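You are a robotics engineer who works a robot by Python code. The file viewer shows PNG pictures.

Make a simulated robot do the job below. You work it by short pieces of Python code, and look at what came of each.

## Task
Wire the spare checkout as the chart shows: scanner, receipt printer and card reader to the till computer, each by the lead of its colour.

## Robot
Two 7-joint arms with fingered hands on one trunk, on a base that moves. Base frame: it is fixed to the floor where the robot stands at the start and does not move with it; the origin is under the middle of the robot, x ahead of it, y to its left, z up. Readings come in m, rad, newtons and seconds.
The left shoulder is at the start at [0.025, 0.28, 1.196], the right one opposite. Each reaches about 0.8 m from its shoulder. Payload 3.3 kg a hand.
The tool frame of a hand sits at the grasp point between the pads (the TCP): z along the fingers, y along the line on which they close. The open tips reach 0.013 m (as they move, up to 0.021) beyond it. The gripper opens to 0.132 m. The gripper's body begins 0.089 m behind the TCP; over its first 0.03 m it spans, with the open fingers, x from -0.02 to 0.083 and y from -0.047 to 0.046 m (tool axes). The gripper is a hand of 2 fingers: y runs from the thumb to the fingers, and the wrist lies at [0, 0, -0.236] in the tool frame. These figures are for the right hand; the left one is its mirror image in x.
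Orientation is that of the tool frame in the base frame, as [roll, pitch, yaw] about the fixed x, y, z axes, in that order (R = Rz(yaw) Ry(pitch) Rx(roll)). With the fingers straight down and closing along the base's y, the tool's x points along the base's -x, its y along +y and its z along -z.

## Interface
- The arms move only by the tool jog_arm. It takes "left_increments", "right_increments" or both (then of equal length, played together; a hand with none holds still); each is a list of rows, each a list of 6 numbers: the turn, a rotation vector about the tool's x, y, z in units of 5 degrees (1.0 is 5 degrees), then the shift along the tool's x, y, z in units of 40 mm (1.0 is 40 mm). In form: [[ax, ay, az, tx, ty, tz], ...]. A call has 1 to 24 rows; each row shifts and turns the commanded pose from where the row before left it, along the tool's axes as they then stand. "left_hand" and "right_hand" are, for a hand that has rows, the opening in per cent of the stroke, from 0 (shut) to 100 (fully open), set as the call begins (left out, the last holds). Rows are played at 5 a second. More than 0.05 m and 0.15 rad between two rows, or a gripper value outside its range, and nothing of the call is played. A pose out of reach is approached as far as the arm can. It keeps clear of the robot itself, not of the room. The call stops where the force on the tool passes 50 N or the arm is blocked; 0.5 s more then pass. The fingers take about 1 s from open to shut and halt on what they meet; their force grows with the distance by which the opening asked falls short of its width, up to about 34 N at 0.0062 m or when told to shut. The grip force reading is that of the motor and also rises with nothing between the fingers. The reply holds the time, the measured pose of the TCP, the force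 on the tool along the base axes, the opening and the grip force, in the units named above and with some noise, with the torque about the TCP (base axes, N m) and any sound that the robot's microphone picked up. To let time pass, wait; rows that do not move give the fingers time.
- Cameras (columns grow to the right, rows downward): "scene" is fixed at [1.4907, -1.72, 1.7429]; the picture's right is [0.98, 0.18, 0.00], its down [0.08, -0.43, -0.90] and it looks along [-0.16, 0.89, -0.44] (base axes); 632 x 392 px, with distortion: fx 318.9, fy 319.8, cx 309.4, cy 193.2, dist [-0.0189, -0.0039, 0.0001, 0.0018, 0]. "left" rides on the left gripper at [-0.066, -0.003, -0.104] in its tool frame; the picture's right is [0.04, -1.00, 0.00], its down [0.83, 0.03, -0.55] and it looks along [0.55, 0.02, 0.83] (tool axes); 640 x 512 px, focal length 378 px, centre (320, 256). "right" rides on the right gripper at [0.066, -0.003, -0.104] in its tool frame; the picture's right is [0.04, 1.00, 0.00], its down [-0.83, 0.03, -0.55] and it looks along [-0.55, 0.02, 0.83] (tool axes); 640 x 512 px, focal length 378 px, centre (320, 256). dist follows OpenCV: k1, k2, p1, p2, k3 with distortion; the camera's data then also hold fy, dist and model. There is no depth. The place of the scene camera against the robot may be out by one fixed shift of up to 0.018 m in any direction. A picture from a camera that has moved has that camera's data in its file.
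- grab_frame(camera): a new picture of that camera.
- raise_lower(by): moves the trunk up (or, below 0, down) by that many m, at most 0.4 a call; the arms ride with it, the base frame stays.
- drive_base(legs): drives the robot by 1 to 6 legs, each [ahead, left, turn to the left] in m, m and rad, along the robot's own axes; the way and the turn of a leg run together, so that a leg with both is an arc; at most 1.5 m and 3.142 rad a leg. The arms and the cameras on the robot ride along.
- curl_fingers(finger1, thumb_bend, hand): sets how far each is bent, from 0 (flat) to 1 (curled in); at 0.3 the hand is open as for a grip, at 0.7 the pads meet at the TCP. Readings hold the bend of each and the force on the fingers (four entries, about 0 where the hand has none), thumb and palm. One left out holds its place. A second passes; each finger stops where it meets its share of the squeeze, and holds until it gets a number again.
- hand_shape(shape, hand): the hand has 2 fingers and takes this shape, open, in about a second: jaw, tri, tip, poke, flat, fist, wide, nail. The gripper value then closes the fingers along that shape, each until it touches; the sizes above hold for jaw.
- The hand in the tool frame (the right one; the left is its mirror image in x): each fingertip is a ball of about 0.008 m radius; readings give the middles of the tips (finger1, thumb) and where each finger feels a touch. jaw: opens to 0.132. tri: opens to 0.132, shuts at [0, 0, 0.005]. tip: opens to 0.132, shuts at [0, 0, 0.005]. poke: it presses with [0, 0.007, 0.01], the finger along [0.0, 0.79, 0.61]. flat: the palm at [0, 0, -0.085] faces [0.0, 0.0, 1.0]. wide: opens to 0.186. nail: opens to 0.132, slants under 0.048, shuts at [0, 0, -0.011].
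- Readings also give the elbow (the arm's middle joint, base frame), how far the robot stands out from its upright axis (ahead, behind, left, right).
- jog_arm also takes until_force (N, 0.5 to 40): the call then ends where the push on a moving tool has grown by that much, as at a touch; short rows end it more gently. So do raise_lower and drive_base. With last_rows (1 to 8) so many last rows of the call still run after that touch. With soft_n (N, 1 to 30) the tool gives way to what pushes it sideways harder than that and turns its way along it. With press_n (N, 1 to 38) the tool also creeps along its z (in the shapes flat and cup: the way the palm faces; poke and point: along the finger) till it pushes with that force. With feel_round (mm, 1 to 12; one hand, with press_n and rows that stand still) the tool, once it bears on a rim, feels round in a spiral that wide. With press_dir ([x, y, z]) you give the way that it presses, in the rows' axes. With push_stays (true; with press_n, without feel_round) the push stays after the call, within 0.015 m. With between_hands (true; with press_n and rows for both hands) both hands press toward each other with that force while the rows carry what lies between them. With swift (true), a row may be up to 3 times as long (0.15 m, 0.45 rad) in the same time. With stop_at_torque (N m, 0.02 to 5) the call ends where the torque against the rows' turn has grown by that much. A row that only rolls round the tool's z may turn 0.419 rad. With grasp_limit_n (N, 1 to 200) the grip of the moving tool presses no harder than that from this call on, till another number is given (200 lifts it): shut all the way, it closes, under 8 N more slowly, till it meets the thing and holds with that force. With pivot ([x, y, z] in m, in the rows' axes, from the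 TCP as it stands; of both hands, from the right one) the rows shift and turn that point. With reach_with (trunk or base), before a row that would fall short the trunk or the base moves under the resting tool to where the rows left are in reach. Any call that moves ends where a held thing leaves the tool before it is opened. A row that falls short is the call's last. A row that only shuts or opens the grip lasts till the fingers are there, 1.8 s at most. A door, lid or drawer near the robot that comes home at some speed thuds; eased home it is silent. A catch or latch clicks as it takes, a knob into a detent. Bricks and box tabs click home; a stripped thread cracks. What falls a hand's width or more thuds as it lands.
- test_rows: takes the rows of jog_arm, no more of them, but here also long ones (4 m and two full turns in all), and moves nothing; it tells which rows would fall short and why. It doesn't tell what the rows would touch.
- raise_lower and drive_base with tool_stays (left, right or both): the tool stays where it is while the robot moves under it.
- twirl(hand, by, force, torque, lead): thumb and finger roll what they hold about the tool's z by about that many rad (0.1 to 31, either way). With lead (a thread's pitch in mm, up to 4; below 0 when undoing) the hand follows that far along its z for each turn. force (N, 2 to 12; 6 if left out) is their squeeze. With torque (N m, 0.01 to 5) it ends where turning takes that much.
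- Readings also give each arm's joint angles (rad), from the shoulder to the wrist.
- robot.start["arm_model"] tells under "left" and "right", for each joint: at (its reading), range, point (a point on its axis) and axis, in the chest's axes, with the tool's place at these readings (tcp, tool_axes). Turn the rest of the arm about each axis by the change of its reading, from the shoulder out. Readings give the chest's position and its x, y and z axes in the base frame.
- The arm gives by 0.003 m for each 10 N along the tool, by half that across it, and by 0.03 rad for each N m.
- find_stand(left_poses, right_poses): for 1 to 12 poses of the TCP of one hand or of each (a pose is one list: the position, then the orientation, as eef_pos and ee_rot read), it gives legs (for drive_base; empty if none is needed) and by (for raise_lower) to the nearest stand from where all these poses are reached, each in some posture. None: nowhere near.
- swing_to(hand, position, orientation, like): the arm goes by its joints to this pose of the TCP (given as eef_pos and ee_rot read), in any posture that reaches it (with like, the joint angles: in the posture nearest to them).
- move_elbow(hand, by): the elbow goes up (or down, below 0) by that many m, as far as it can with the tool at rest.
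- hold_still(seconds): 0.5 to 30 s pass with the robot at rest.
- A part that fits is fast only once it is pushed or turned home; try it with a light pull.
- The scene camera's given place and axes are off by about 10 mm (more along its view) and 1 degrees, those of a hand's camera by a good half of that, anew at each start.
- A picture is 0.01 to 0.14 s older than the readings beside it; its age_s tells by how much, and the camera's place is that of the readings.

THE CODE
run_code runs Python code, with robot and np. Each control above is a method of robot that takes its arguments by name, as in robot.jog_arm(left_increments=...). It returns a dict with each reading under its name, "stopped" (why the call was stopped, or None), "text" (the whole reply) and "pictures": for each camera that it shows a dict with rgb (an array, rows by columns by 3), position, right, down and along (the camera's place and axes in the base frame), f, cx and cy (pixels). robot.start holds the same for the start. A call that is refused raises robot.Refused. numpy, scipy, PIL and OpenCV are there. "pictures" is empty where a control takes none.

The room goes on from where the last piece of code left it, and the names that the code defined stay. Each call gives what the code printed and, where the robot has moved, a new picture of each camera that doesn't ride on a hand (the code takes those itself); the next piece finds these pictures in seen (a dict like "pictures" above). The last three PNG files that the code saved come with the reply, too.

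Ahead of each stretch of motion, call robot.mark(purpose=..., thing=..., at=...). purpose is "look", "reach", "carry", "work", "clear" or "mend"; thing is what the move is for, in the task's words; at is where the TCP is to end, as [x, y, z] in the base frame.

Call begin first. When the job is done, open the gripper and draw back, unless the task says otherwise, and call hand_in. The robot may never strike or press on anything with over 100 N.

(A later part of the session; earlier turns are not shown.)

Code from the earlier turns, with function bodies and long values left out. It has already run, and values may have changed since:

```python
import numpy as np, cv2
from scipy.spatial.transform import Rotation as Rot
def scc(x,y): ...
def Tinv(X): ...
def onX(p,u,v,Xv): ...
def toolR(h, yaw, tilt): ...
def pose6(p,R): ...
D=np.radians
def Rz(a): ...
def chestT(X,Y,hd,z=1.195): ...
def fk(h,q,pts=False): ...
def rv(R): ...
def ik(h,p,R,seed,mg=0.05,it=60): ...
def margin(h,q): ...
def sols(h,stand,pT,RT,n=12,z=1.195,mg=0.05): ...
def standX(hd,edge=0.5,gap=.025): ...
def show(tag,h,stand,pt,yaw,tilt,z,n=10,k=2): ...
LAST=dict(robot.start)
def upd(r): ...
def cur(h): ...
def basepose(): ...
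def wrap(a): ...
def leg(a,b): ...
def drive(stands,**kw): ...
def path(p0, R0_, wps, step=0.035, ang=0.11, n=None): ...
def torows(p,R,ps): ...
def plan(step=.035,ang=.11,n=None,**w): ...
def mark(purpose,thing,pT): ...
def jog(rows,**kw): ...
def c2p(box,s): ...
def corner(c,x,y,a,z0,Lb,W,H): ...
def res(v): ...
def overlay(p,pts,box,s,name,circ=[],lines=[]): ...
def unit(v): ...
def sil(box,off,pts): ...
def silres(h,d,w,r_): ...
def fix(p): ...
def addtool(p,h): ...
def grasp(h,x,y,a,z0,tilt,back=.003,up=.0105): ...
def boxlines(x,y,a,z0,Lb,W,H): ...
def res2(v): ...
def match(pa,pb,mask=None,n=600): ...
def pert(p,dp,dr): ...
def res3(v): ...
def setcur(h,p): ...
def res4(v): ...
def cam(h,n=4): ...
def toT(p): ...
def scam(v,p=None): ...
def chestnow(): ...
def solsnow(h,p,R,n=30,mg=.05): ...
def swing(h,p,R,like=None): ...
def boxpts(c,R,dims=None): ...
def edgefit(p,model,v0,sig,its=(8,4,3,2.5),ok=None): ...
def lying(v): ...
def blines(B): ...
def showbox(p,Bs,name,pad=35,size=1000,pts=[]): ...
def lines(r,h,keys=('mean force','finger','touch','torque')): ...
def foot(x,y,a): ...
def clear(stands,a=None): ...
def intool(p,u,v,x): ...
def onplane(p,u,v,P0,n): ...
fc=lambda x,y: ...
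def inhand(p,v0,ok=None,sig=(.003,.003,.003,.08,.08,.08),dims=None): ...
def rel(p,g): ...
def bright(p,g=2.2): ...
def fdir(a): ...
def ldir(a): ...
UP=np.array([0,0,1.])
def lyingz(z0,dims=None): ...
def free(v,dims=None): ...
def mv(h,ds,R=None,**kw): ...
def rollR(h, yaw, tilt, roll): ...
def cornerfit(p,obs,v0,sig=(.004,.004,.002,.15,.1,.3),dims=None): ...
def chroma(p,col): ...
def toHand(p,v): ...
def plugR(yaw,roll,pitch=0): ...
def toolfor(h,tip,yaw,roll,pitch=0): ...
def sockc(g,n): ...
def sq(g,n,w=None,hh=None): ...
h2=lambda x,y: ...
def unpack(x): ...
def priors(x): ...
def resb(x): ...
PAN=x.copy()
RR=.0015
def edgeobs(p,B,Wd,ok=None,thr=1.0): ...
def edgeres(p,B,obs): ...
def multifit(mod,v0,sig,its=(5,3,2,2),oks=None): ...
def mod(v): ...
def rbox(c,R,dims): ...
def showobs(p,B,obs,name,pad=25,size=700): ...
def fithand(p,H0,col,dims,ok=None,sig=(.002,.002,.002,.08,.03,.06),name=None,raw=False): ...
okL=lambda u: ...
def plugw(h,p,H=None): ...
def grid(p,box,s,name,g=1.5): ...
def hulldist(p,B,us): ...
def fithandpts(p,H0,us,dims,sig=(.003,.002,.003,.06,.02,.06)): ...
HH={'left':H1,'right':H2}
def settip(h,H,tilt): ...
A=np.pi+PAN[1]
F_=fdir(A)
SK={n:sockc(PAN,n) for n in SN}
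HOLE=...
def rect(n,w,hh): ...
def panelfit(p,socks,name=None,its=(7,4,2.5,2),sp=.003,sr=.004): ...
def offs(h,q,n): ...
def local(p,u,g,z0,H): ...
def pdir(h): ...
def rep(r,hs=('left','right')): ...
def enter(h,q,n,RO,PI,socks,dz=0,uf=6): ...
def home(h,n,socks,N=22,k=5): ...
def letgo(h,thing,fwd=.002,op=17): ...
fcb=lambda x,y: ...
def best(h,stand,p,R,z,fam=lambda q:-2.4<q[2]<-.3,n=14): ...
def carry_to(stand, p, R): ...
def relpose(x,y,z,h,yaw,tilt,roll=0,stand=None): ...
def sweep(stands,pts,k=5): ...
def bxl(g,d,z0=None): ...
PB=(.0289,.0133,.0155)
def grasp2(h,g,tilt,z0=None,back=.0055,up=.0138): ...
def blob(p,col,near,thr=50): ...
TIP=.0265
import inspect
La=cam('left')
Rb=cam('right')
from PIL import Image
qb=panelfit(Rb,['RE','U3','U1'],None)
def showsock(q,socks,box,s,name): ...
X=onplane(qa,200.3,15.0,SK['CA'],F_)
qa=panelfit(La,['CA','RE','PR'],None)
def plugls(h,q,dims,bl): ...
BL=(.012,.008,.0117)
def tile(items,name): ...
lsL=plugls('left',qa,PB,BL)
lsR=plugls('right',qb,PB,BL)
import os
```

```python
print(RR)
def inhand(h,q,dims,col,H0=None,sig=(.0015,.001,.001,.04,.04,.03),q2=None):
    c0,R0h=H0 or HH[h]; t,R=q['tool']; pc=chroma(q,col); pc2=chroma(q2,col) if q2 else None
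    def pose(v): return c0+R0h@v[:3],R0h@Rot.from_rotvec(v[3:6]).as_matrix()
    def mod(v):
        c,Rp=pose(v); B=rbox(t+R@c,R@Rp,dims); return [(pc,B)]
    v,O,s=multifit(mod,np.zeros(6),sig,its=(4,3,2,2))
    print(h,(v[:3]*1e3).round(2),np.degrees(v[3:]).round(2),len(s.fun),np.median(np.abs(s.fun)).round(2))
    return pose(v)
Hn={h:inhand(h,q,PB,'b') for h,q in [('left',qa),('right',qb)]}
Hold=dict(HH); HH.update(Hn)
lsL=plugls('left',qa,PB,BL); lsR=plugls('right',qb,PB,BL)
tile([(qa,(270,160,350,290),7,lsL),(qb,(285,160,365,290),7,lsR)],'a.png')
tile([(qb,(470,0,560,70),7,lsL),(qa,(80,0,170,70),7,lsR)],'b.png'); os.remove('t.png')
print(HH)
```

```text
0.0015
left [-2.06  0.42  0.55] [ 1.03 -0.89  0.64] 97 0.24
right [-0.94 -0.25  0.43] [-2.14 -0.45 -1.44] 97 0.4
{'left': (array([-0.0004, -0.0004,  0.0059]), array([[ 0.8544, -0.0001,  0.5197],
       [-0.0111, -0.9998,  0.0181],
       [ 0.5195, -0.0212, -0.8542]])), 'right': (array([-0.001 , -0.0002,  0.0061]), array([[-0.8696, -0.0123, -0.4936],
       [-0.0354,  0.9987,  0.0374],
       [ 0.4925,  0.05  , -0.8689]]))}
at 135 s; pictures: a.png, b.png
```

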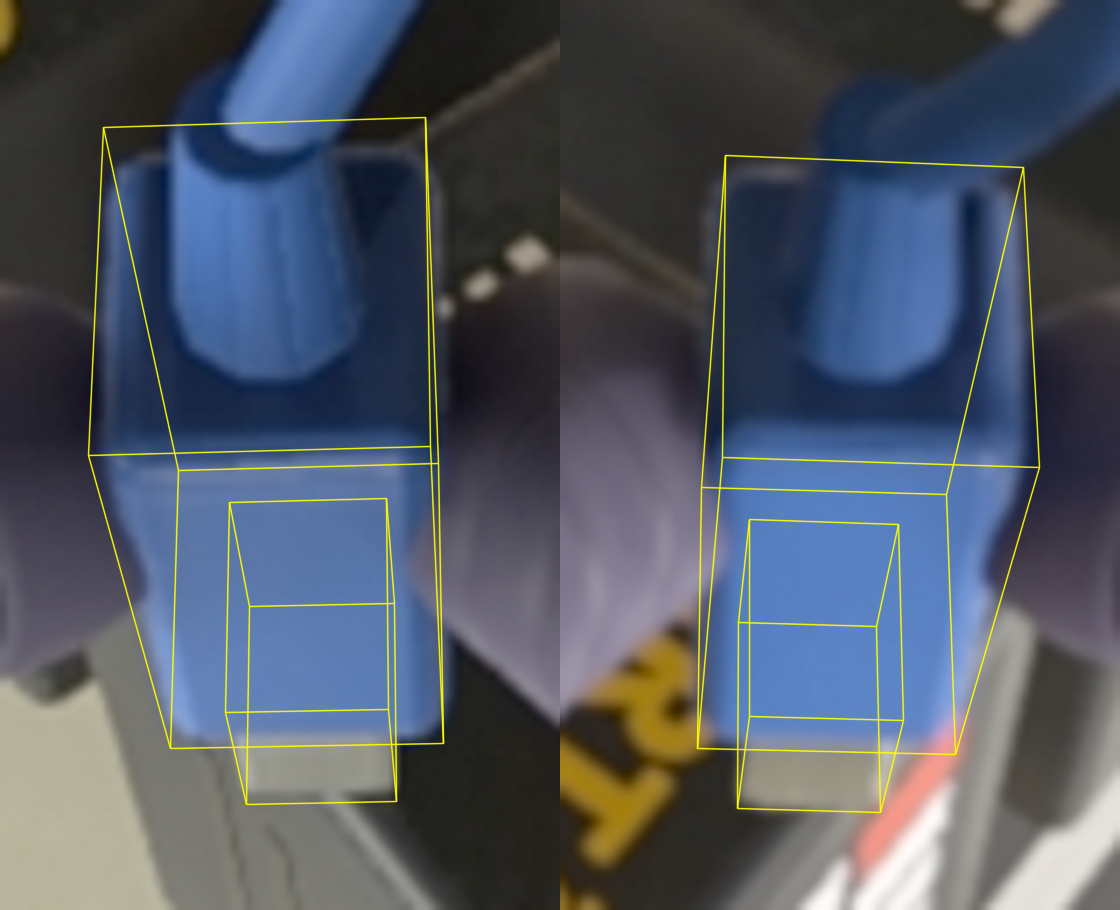

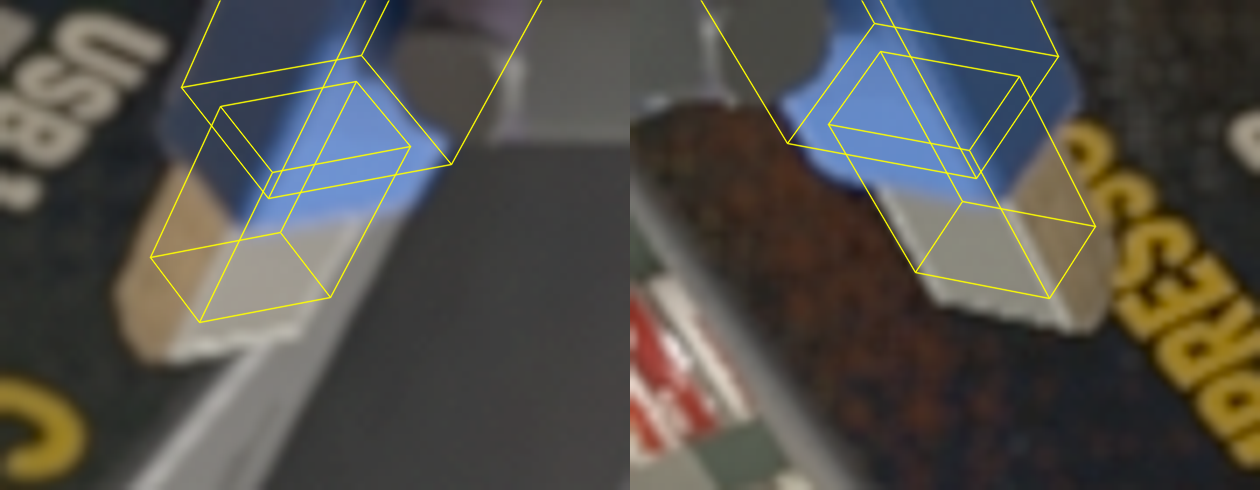

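```python
HH['left']=(np.array([.0012,-.0004,.0076]),Hn['left'][1]); HH['right']=(np.array([-.0019,-.0003,.0072]),Hn['right'][1])
setcur('left',qa); setcur('right',qb)
ROL,ROR,PI=D(-87),D(87),D(1.5)
wl=[toolfor('left',SK['RE']-F_*.035+UP*.012,A,D(-82),PI),toolfor('left',SK['RE']-F_*.009+UP*.001,A,ROL,PI)]
wr=[toolfor('right',SK['CA']-F_*.035+UP*.012,A,D(82),PI),toolfor('right',SK['CA']-F_*.009+UP*.001,A,ROR,PI)]
for h,w in [('left',wl),('right',wr)]:
    p,R=w[-1]; print(h,p,R)
    # low points: thumb knuckle & body
    for nm,v in [('knuckle',(0,-.051,-.06)),('body',(0,-.047,-.1)),('wrist',(0,0,-.236))]: print(nm,p+R@np.array(v))
rows=plan(step=.02,ang=.09,left=wl,right=wr); print(len(rows['left_increments']))
print(robot.test_rows(**rows)['text'])
rows2=plan(step=.02,ang=.09,left=wl+[toolfor('left',SK['RE']+F_*.013,A,ROL,PI)],right=wr+[toolfor('right',SK['CA']+F_*.013,A,ROR,PI)])
print(robot.test_rows(**rows2)['text'])
```

```text
left [1.1317 0.0707 0.9523] [[-0.8147 -0.0176 -0.5796]
 [-0.5798  0.0331  0.8141]
 [ 0.0049  0.9993 -0.0371]]
knuckle [1.1674 0.0202 0.9036]
body [ 1.1905 -0.0122  0.9091]
wrist [ 1.2685 -0.1214  0.9611]
right [1.1231 0.1922 0.952 ] [[ 0.9038  0.0103 -0.4278]
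 [-0.4276 -0.0142 -0.9038]
 [-0.0153  0.9998 -0.0084]]
knuckle [1.1482 0.2471 0.9015]
body [1.1654 0.2832 0.9058]
wrist [1.224  0.4055 0.954 ]
8
every row is in reach
left fingertips at the last pose, as now bent (base frame): [[1.123, -0.14, 0.964], [1.123, -0.141, 0.94]]
right fingertips at the last pose, as now bent (base frame): [[1.137, -0.026, 0.965], [1.138, -0.025, 0.94]]
every row is in reach
left fingertips at the last pose, as now bent (base frame): [[1.101, -0.137, 0.963], [1.101, -0.139, 0.939]]
right fingertips at the last pose, as now bent (base frame): [[1.116, -0.023, 0.964], [1.116, -0.022, 0.939]]
at 135 s; pictures: scene
```

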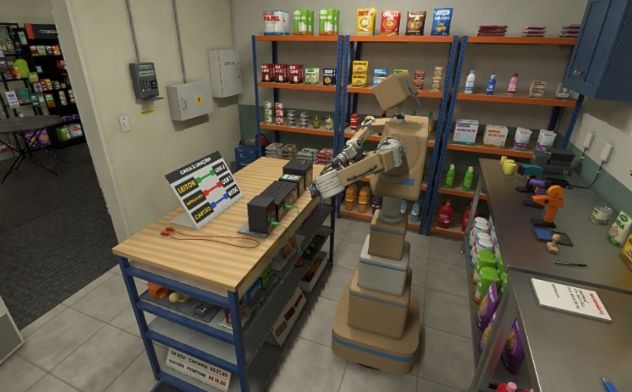

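```python
ROL,ROR,PI=D(-86.2),D(85.2),D(2.0)
wl=[toolfor('left',SK['RE']-F_*.035+UP*.014,A,D(-81),PI),toolfor('left',SK['RE']-F_*.009+UP*.001,A,ROL,PI)]
wr=[toolfor('right',SK['CA']-F_*.035+UP*.014,A,D(80),PI),toolfor('right',SK['CA']-F_*.009+UP*.001,A,ROR,PI)]
print(wl[-1][1][2],wr[-1][1][2])
rows=plan(step=.018,ang=.08,left=wl,right=wr)
mark('carry','blue lead',wl[-1][0])
r=jog(rows); lines(r,'left',('touch',)); lines(r,'right',('touch',))
qa=panelfit(cam('left'),['RE','CA','PR'],None); offs('left',qa,'RE')
qb=panelfit(cam('right'),['CA','RE','U3'],None); offs('right',qb,'CA')
def sockls(socks): return [(C[i],C[(i+1)%4]) for n in socks for C in [rect(n,PAN[3],PAN[4]),rect(n,*HOLE[n])] for i in range(4)]
lsL=plugls('left',qa,PB,BL); lsR=plugls('right',qb,PB,BL); sl=sockls(['RE','CA','PR','U3'])
tile([(qa,(240,0,400,360),3,lsL+lsR+sl),(qb,(240,0,400,360),3,lsL+lsR+sl)],'a.png'); os.remove('t.png')
Image.fromarray(np.hstack([bright(qa,1.3)['rgb'],bright(qb,1.3)['rgb']])).save('b.png')
```

```text
[ 0.0047  0.9986 -0.0536] [-0.0232  0.9989 -0.04  ]
t 137.5 stopped: None base [1.618 0.163] 183.3 chest z 1.3181 out [0.503, 0.295, 0.47, 0.467]
  left [1.1319 0.0694 0.9527] yaw 128.2 tilt 87.0 roll 87.0 F [-0.1 -0.7 -1.3] w 0.0108 g 15.1 q [0.782, 0.522, -1.737, 1.19, 0.56, 0.4, 1.087] elb [ 1.44 -0.25  1.13]
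  right [1.1258 0.1937 0.953 ] yaw -117.6 tilt 87.5 roll 87.1 F [-0.6  0.3 -0.7] w 0.011 g 15.3 q [0.771, 0.517, -1.684, 1.129, 0.504, 0.515, 1.061] elb [1.39 0.55 1.12]
['left_touch: [[-0.0003, 0.0065, 0.0051], [0.0001, -0.0075, 0.0044]]']
['right_touch: [[0.0001, 0.0075, 0.003], [0.0002, -0.0065, 0.0038]]']
panel fit [ 0.2 -0.5  0.7] [-0.04 -0.03  0.14] 156 0.24
tip: out 9.9  +Y -1.5  up 1.4 mm roll,pitch,yaw-err -86.0 2.1 0.1
panel fit [ 0.1 -1.3  0.8] [ 0.   -0.    0.01] 117 0.25
tip: out 10.9  +Y 1.3  up 1.8 mm roll,pitch,yaw-err 85.1 2.1 -0.4
at 138 s; pictures: scene, a.png, b.png
```

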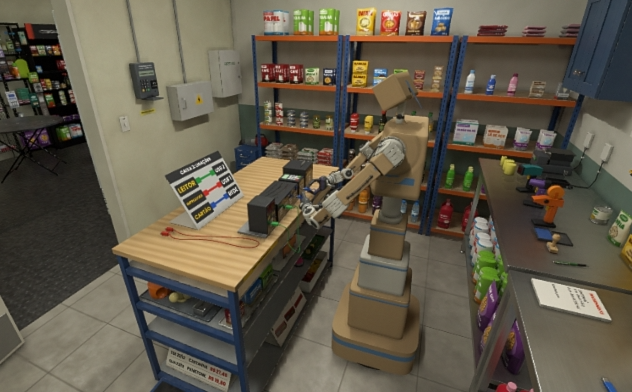

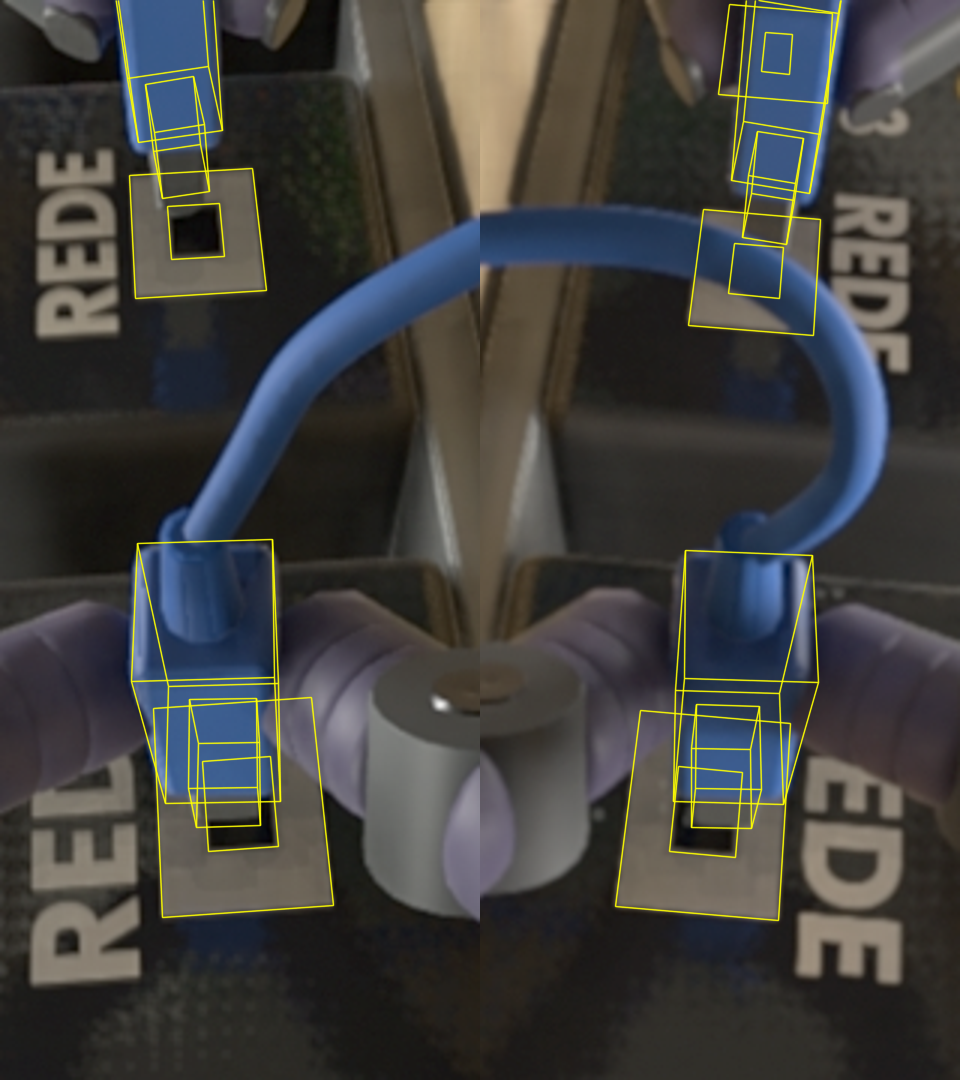

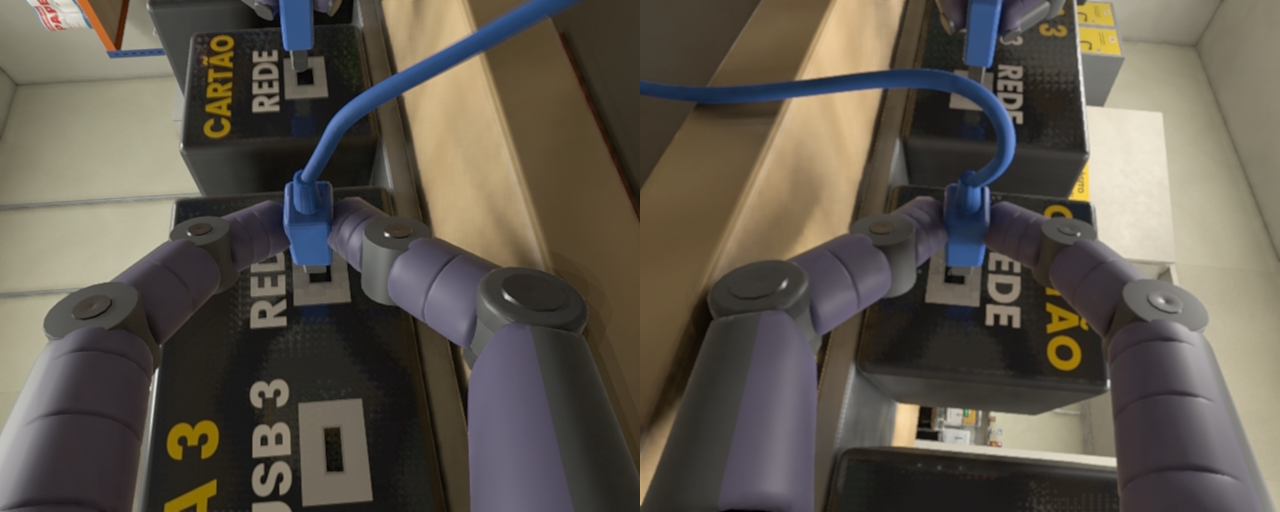

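```python
mark('work','blue lead',toolfor('left',SK['RE']+F_*.012,A,ROL,PI)[0])
qa,d=enter('left',qa,'RE',ROL,PI,['RE','CA','U3'],dz=.0002)
qb=panelfit(cam('right'),['CA','RE'],None)
lsL=plugls('left',qa,PB,BL); lsR=plugls('right',qb,PB,BL)
tile([(qa,(260,150,380,330),5,[]),(qb,(290,0,380,130),7,[])],'b.png'); os.remove('t.png')
```

```text
t 139.5 stopped: stopped in row 5 (left hand): the force on the tool changed by as much as was asked; the commanded pose now lies on the row's line, as far along as the tool got base [1.618 0.163] 183.3 chest z 1.3176 out [0.51, 0.295, 0.463, 0.466]
  left [1.1241 0.0722 0.9521] yaw 128.0 tilt 87.0 roll 87.0 F [ 0.8 -1.3  1. ] w 0.0108 g 26.8 q [0.784, 0.496, -1.717, 1.14, 0.543, 0.424, 1.103] elb [ 1.43 -0.24  1.12]
['left_wrist_torque: [-0.05, -0.01, -0.02]', 'left_touch: [[0.0008, 0.0085, 0.004], [0.0004, -0.0062, 0.0041]]']
panel fit [-1.2 -0.6  1.2] [-0.04 -0.03  0.  ] 297 0.37
tip: out 1.9  +Y 1.9  up 0.0 mm roll,pitch,yaw-err -86.3 2.4 -0.3
panel fit [ 0.2 -1.4  0.8] [ 0.03  0.01 -0.08] 108 0.24
at 139 s; pictures: scene, a.png, b.png
```

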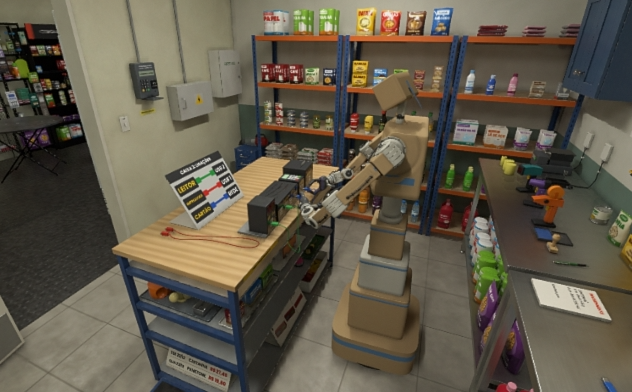

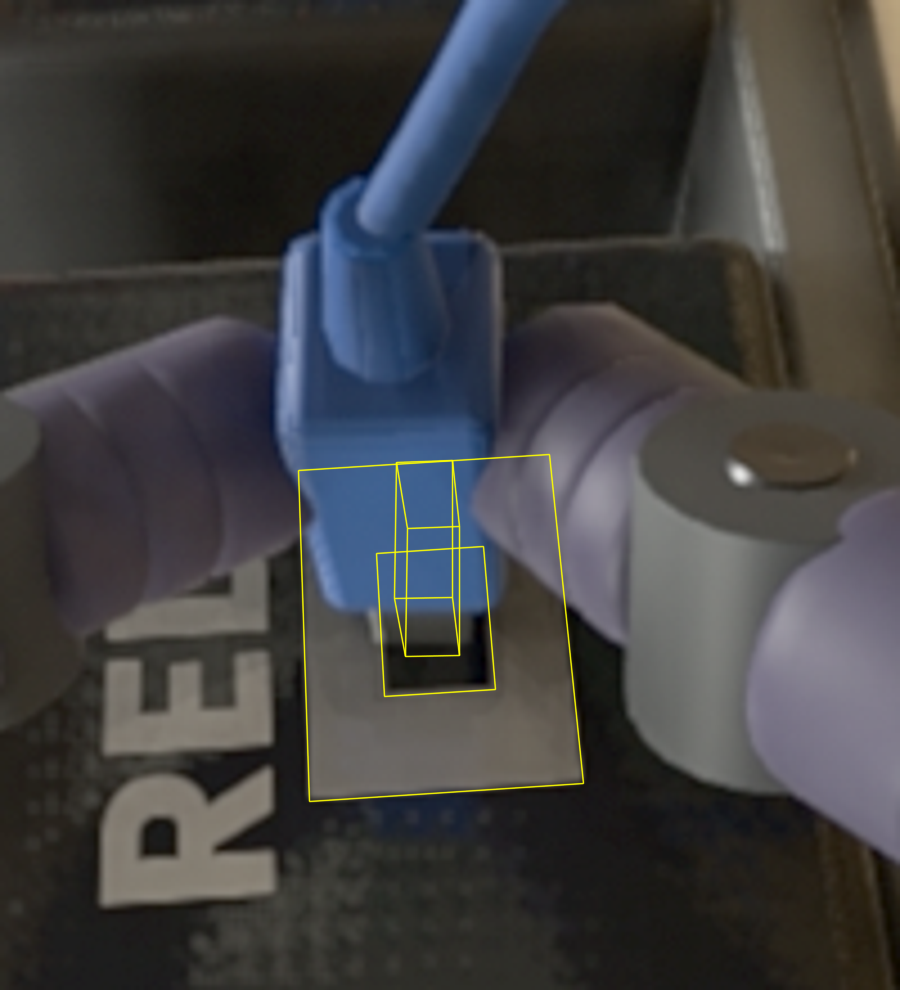

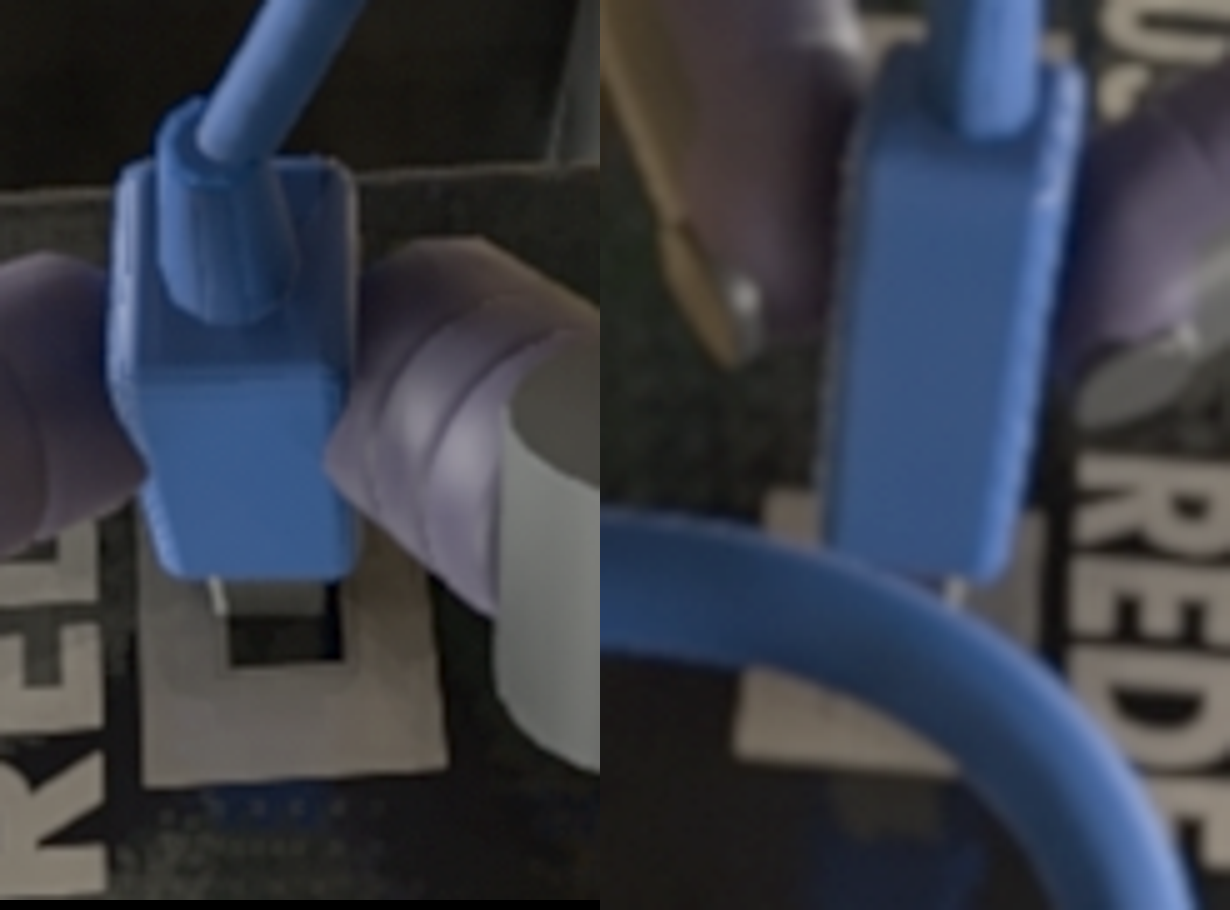

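```python
def onpan(q,n,u,v,out=0):
    X=onplane(q,u,v,SK[n]-F_*out,F_); d=X-SK[n]; return np.array([d@ldir(PAN[1]),d[2]])*1e3
for out in (0,.001,.002):
  print('out',out,[onpan(qa,'RE',220+u/4.5-.5,130+v/4.5-.5,out).round(1) for u,v in [(373,643),(471,642)]])
print('hole',[onpan(qa,'RE',220+u/4.5-.5,130+v/4.5-.5).round(1) for u,v in [(389,688),(487,683)]])
lsL=plugls('left',qa,PB,BL)
tile([(qa,(280,165,350,300),7,lsL),(qb,(300,0,370,110),8,lsL+sockls(['RE']))],'b.png'); os.remove('t.png')
print(r['text'] if False else LAST.get('text',''))
```

```text
out 0 [array([-1.8,  5.4]), array([-2.3, -3. ])]
out 0.001 [array([-2.2,  5.4]), array([-2.7, -2.9])]
out 0.002 [array([-2.7,  5.3]), array([-3.1, -2.9])]
hole [array([-6. ,  4.2]), array([-6.1, -4. ])]
t: 139.5
left_eef_pos: [1.1175, -0.1415, 0.9521]
left_ee_rot: [1.623, -0.002, -2.72]
left_contact_force: [0.5, -1.4, 1.0]
left_wrist_torque: [-0.05, -0.01, -0.02]
left_width: 0.0108
left_gripper_force: 26.8
left_shape: jaw
left_bend: [0.68, 0.67]
left_finger forces: [24.7, 0.1, 0.0, 0.0, 25.6, 0.0]
left_fingertips: [[0.0002, 0.0119, 0.0039], [-0.0004, -0.0115, 0.0024]]
left_touch: [[0.0008, 0.0085, 0.004], [0.0004, -0.0062, 0.0041]]
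left_joint angles: [0.784, 0.496, -1.717, 1.14, 0.543, 0.424, 1.103]
left_elbow: [1.3599, -0.5103, 1.1221]
right_eef_pos: [1.1416, -0.0226, 0.9532]
right_ee_rot: [1.615, 0.025, -0.633]
right_contact_force: [-0.2, -0.7, 0.1]
right_wrist_torque: [-0.01, 0.0, 0.0]
right_width: 0.011
right_gripper_force: 15.6
right_shape: jaw
right_bend: [0.68, 0.67]
right_finger forces: [14.5, 0.1, 0.1, 0.0, 14.8, 0.0]
right_fingertips: [[0.0001, 0.0122, 0.0044], [-0.0003, -0.0117, 0.0043]]
right_touch: [[-0.0003, 0.0072, 0.0042], [-0.0004, -0.0072, 0.0036]]
right_joint angles: [0.77, 0.515, -1.682, 1.131, 0.504, 0.506, 1.063]
right_elbow: [1.4647, 0.2763, 1.1284]
left joints allow a turn about the tool's z of: [4.712, -3.84]
trunk travel left (down, up): [-0.6, 0.161]
robot x, y, heading: [1.6192, -0.146, 3.009]
stands out: [0.51, 0.295, 0.463, 0.466]
chest position: [1.6118, -0.1481, 1.3176]
chest axes: [[-0.9915, 0.1296, -0.008], [-0.1296, -0.9916, 0.0], [-0.008, 0.001, 1.0]]
stopped in row 5 (left hand): the force on the tool changed by as much as was asked; the commanded pose now lies on the row's line, as far along as the tool got
at 139 s; pictures: b.png
```

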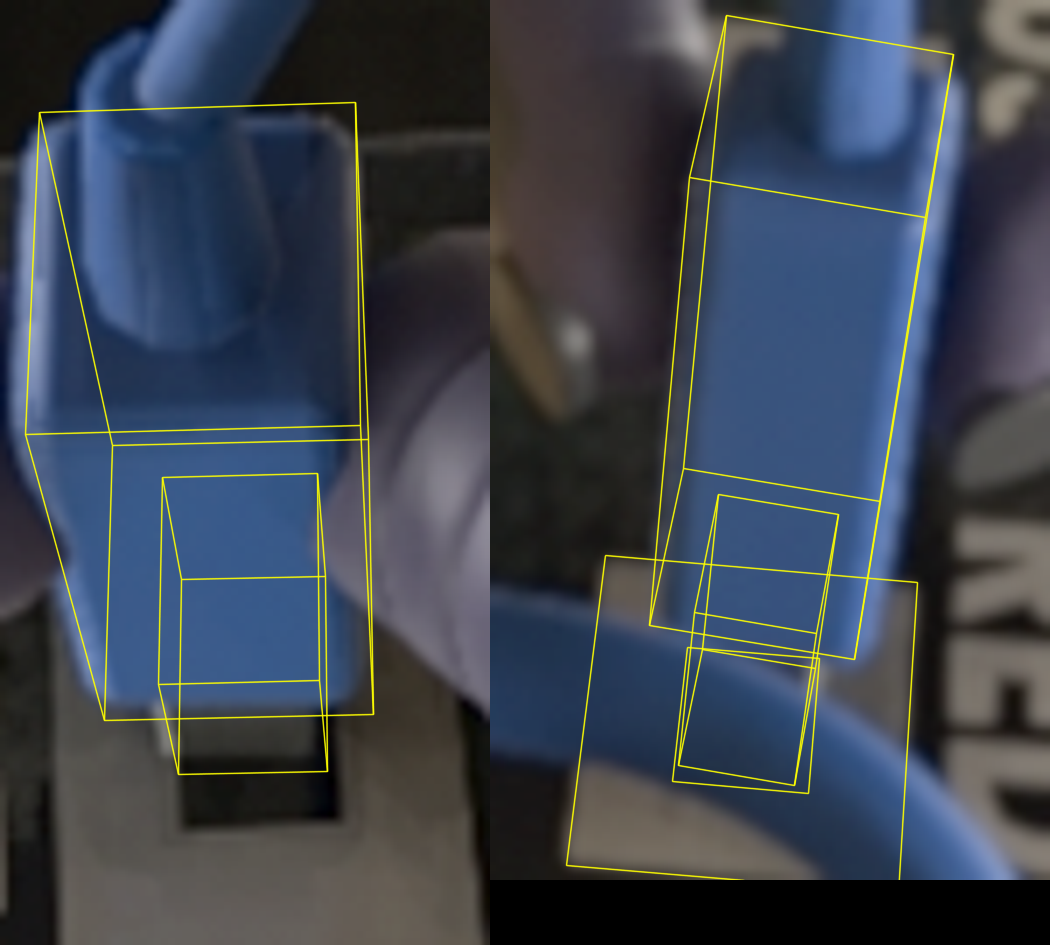

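```python
LY=ldir(PAN[1]); print(LY,F_)
setcur('left',qa); mark('mend','blue lead',cur('left')[0]-LY*.0035-UP*.0012)
dl=-LY*.0035-UP*.0012
r=mv('left',[-F_*.001+dl*.5,-F_*.001+dl,-F_*.0005+dl])
qa=panelfit(cam('left'),['RE','CA','U3'],None); offs('left',qa,'RE')
tile([(qa,(280,200,350,310),9,[])],'b.png'); os.remove('t.png')
```

```text
[-0.0728  0.9973  0.    ] [-0.9973 -0.0728  0.    ]
t 140.3 stopped: None base [1.618 0.163] 183.3 chest z 1.3177 out [0.511, 0.295, 0.463, 0.467]
  left [1.1237 0.0681 0.9522] yaw 128.2 tilt 87.1 roll 87.0 F [1.3 0.6 6.1] w 0.0112 g 34.0 q [0.778, 0.501, -1.714, 1.134, 0.548, 0.433, 1.1] elb [ 1.43 -0.25  1.13]
panel fit [ 0.3 -0.7  1.3] [-0.03 -0.02  0.06] 291 0.37
tip: out 1.4  +Y -1.4  up 0.2 mm roll,pitch,yaw-err -86.2 1.9 -0.2
at 140 s; pictures: scene, b.png
```

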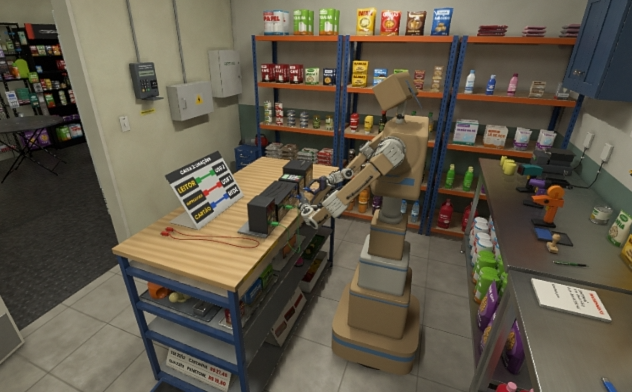

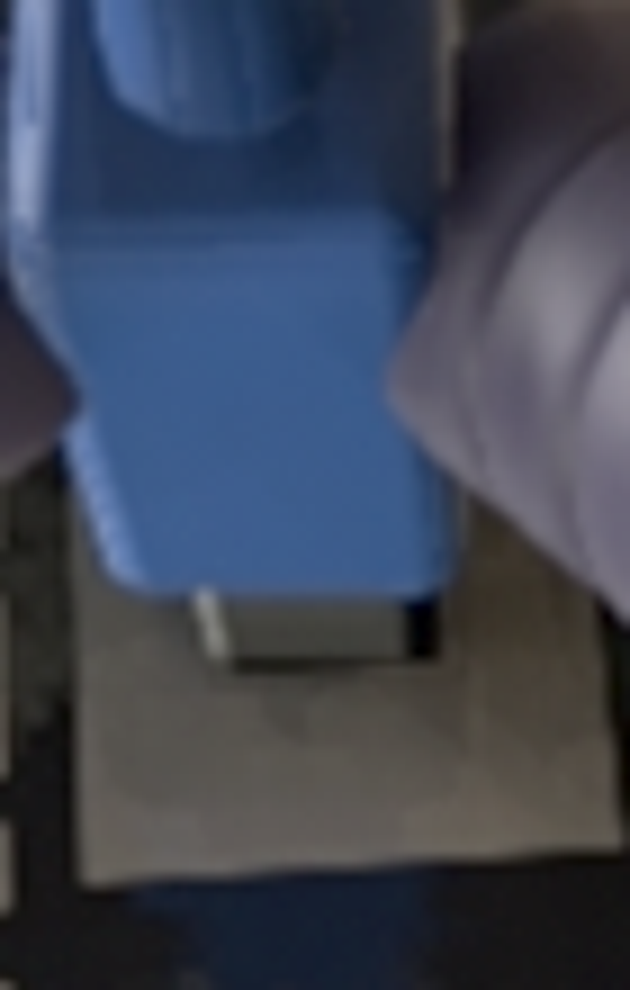

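```python
setcur('left',qa); tip,e=plugw('left',qa)
ROL,PIL=D(-85.5),D(2.9)
p,R=toolfor('left',tip,A,ROL,PIL); print(p-cur('left')[0])
mark('work','blue lead',p)
r=jog({'left_increments':torows(*cur('left'),[(p,R)])})
qa=panelfit(cam('left'),['RE','CA','U3'],None); offs('left',qa,'RE')
tile([(qa,(280,200,350,310),9,[])],'b.png'); os.remove('t.png')
```

```text
[-0.      0.0001  0.0006]
t 141.0 stopped: None base [1.618 0.163] 183.3 chest z 1.3175 out [0.511, 0.295, 0.468, 0.467]
  left [1.1233 0.0675 0.9511] yaw 129.4 tilt 85.9 roll 85.9 F [ 0.1 -0.4  0.7] w 0.0113 g 19.8 q [0.792, 0.515, -1.723, 1.166, 0.527, 0.407, 1.103] elb [ 1.43 -0.25  1.13]
panel fit [0.5 1.2 1.2] [-0.05 -0.03  0.44] 290 0.26
tip: out 1.9  +Y -1.6  up -1.1 mm roll,pitch,yaw-err -85.6 3.0 0.4
at 141 s; pictures: scene, b.png
```

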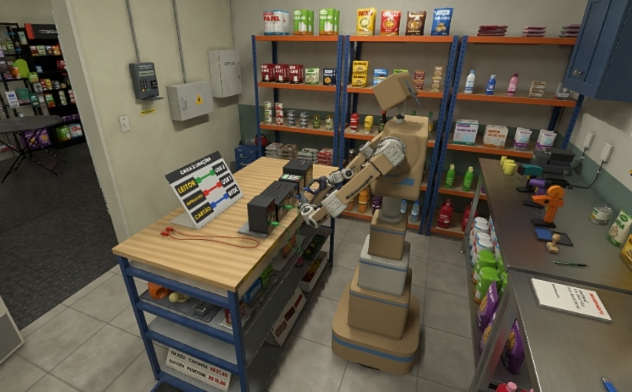

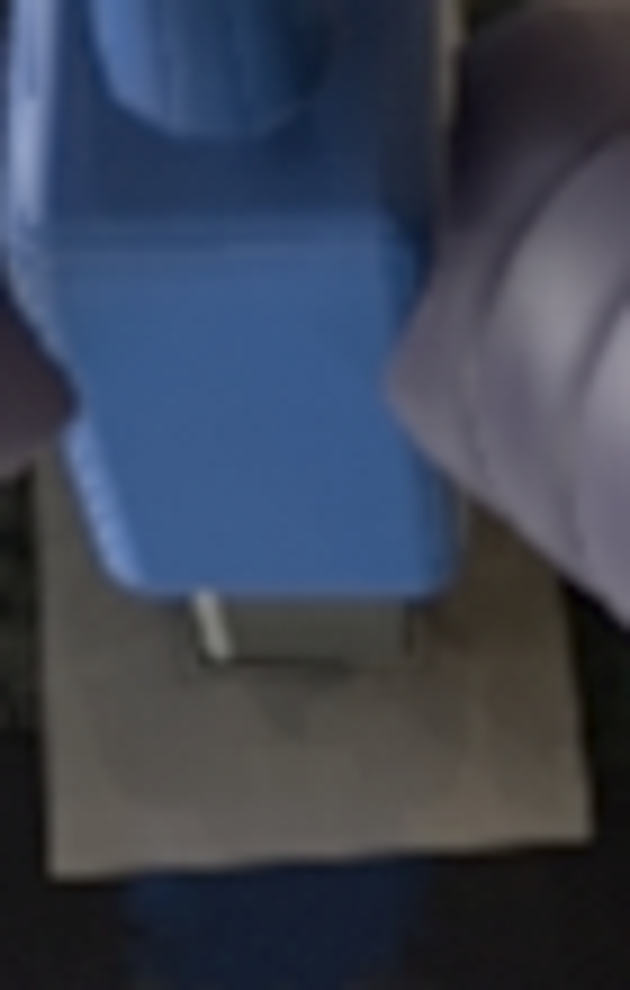

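```python
setcur('left',qa); mark('work','blue lead',cur('left')[0]+F_*.013)
r=mv('left',[F_*d+LY*.0006 for d in (.001,.003,.005,.007,.009,.011)],until_force=6); lines(r,'left',('torque',))
qa=panelfit(cam('left'),['RE','CA','U3'],None); offs('left',qa,'RE')
qb=panelfit(cam('right'),['CA','RE'],None)
tile([(qa,(280,200,350,310),8,[]),(qb,(300,0,370,110),8,[])],'b.png'); os.remove('t.png')
```

```text
t 142.5 stopped: stopped in row 5 (left hand): the force on the tool changed by as much as was asked; the commanded pose now lies on the row's line, as far along as the tool got base [1.618 0.163] 183.3 chest z 1.3175 out [0.512, 0.295, 0.465, 0.466]
  left [1.123  0.0692 0.9511] yaw 129.3 tilt 86.0 roll 86.0 F [ 1.7  0.5 -0.3] w 0.0107 g 34.3 q [0.792, 0.506, -1.716, 1.15, 0.522, 0.414, 1.105] elb [ 1.43 -0.25  1.13]
['left_wrist_torque: [-0.02, 0.04, 0.01]']
panel fit [-0.3  0.4  0.4] [-0.15 -0.04 -0.03] 288 0.35
tip: out -0.3  +Y -0.8  up -1.0 mm roll,pitch,yaw-err -85.7 3.0 -0.1
panel fit [ 0.3 -1.4  0.8] [ 0.02  0.01 -0.13] 104 0.16
at 142 s; pictures: scene, b.png
```

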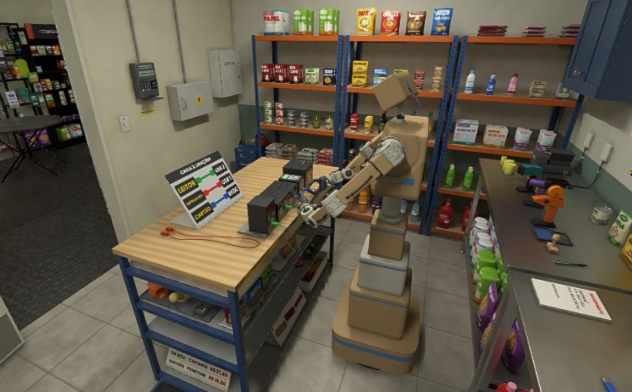

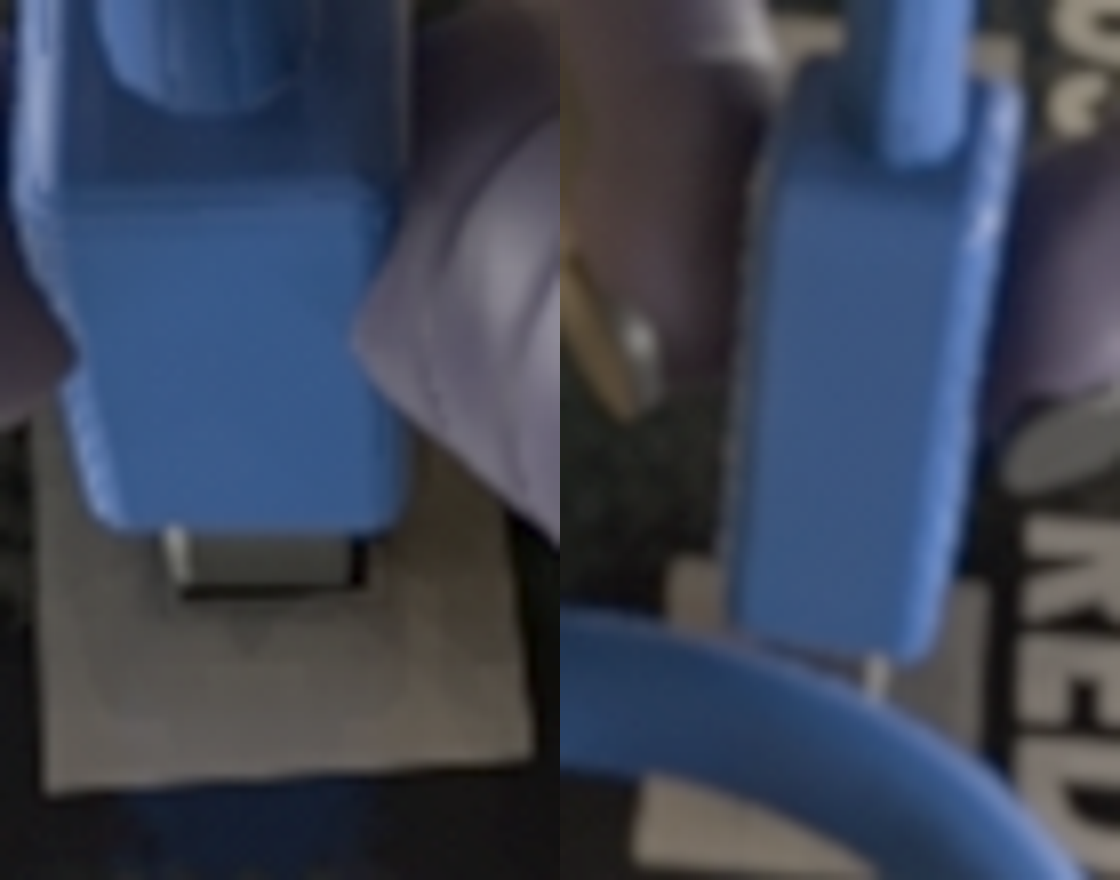

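```python
setcur('left',qa); tip,e=plugw('left',qa)
mark('work','blue lead',cur('left')[0]+F_*.008)
ps=[toolfor('left',tip-LY*.0004,A,D(ro),D(pi)) for ro,pi in [(-87.2,4.0),(-88.7,5.0),(-88.7,5.0)]]
r=jog({'left_increments':torows(*cur('left'),ps)},press_n=10,press_dir=pdir('left')); lines(r,'left',('mean','torque','touch')); print(r['text'].split('\n')[-1])
qa=panelfit(cam('left'),['RE','CA','U3'],None); offs('left',qa,'RE')
qb=panelfit(cam('right'),['CA','RE'],None)
tile([(qa,(280,200,350,310),8,[]),(qb,(300,0,370,110),8,[])],'b.png'); os.remove('t.png')
```

```text
t 143.6 stopped: None base [1.618 0.163] 183.3 chest z 1.3184 out [0.515, 0.295, 0.457, 0.466]
  left [1.1199 0.0691 0.952 ] yaw 127.5 tilt 87.5 roll 85.8 F [ 8.7 -1.3  4. ] w 0.0107 g 33.8 q [0.766, 0.483, -1.676, 1.096, 0.524, 0.468, 1.159] elb [ 1.43 -0.24  1.12]
['left_wrist_torque: [-0.15, -0.1, 0.01]', 'left_touch: [[0.0006, 0.0086, 0.0039], [0.0003, -0.0057, 0.003]]']
chest axes: [[-0.9916, 0.1295, -0.007], [-0.1295, -0.9916, -0.0001], [-0.007, 0.0008, 1.0]]
panel fit [-0.3  1.6 -0. ] [ 0.01 -0.02  0.33] 287 0.27
tip: out -2.0  +Y -0.6  up -0.9 mm roll,pitch,yaw-err -88.5 4.8 -0.0
panel fit [ 0.1 -1.4  0.7] [ 0.01 -0.   -0.07] 104 0.13
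at 144 s; pictures: scene, b.png
```

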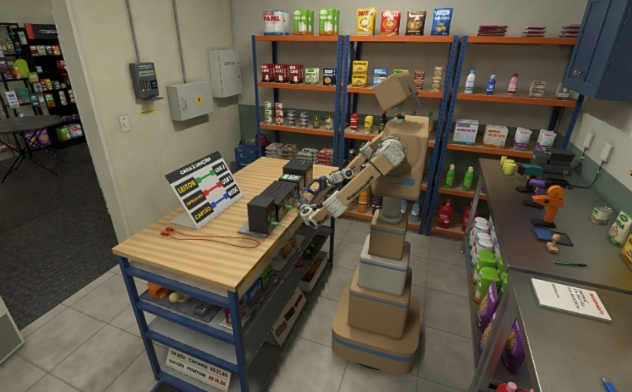

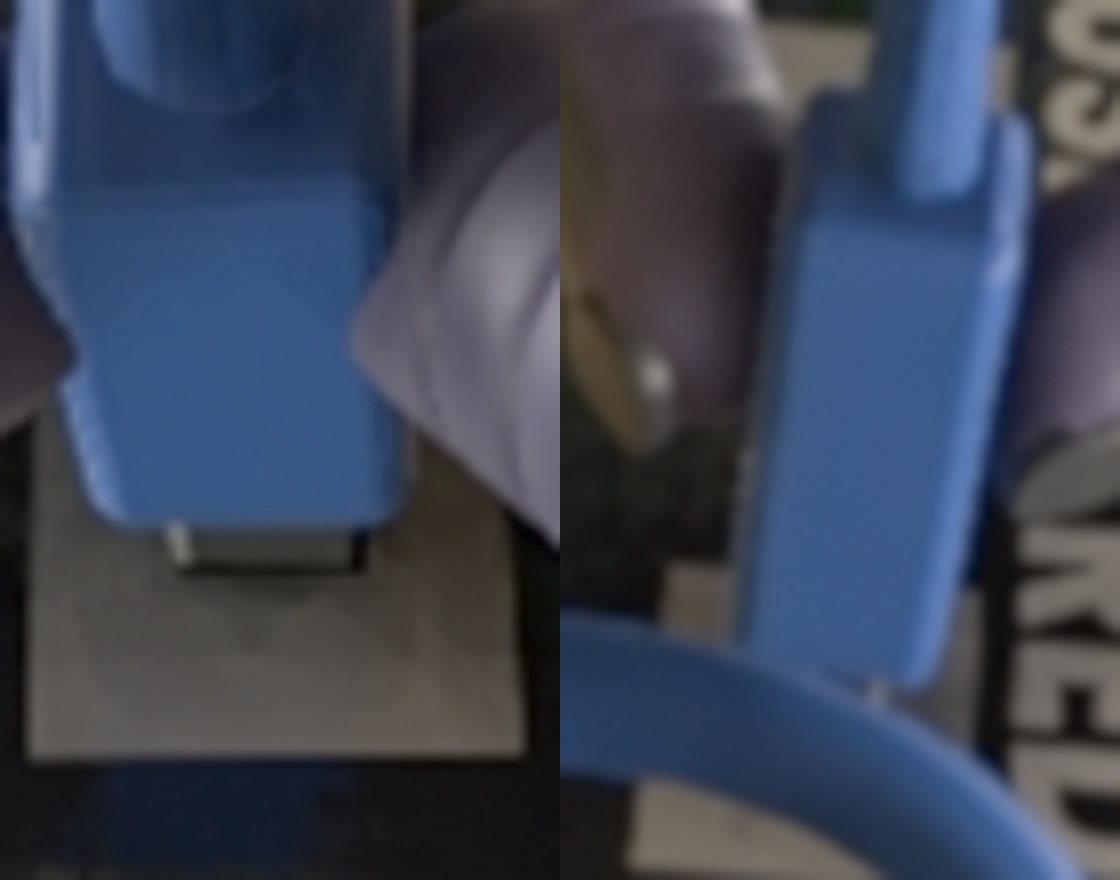

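```python
setcur('left',qa); tip,e=plugw('left',qa)
mark('work','blue lead',cur('left')[0]+F_*.009)
ps=[toolfor('left',tip,A,D(ro),D(pi)) for ro,pi in [(-87.8,4.0),(-87.0,3.2),(-86.7,2.8),(-86.7,2.8),(-86.7,2.8),(-86.7,2.8)]]
r=jog({'left_increments':torows(*cur('left'),ps)},press_n=22,press_dir=pdir('left')); lines(r,'left',('mean','torque','touch')); print(r['text'].split('\n')[-1])
qa=panelfit(cam('left'),['RE','CA','U3'],None); offs('left',qa,'RE')
qb=panelfit(cam('right'),['CA','RE'],None)
tile([(qa,(280,170,350,310),7,[]),(qb,(300,0,370,130),7,[])],'b.png'); os.remove('t.png')
```

```text
t 144.9 stopped: None base [1.618 0.163] 183.3 chest z 1.318 out [0.518, 0.295, 0.454, 0.464]
  left [1.1176 0.0696 0.951 ] yaw 128.5 tilt 86.5 roll 86.3 F [19.6 -0.3  8.1] w 0.0112 g 34.0 q [0.785, 0.471, -1.682, 1.072, 0.506, 0.466, 1.14] elb [ 1.43 -0.24  1.13]
['left_mean force: [19.39, -3.27, 8.27]', 'left_wrist_torque: [-0.33, -0.39, 0.14]', 'left_touch: [[-0.0003, 0.0079, 0.0029], [0.0002, -0.0065, 0.0034]]']
chest axes: [[-0.9916, 0.1295, -0.0044], [-0.1295, -0.9916, 0.0001], [-0.0044, 0.0007, 1.0]]
panel fit [-0.1 -0.1 -0.9] [-0.03 -0.05 -0.06] 279 0.34
tip: out -6.2  +Y -0.1  up -1.2 mm roll,pitch,yaw-err -86.7 3.7 -0.4
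panel fit [ 1.1 -0.1  0.1] [-0.08 -0.01 -0.08] 105 0.14
at 145 s; pictures: scene, b.png
```

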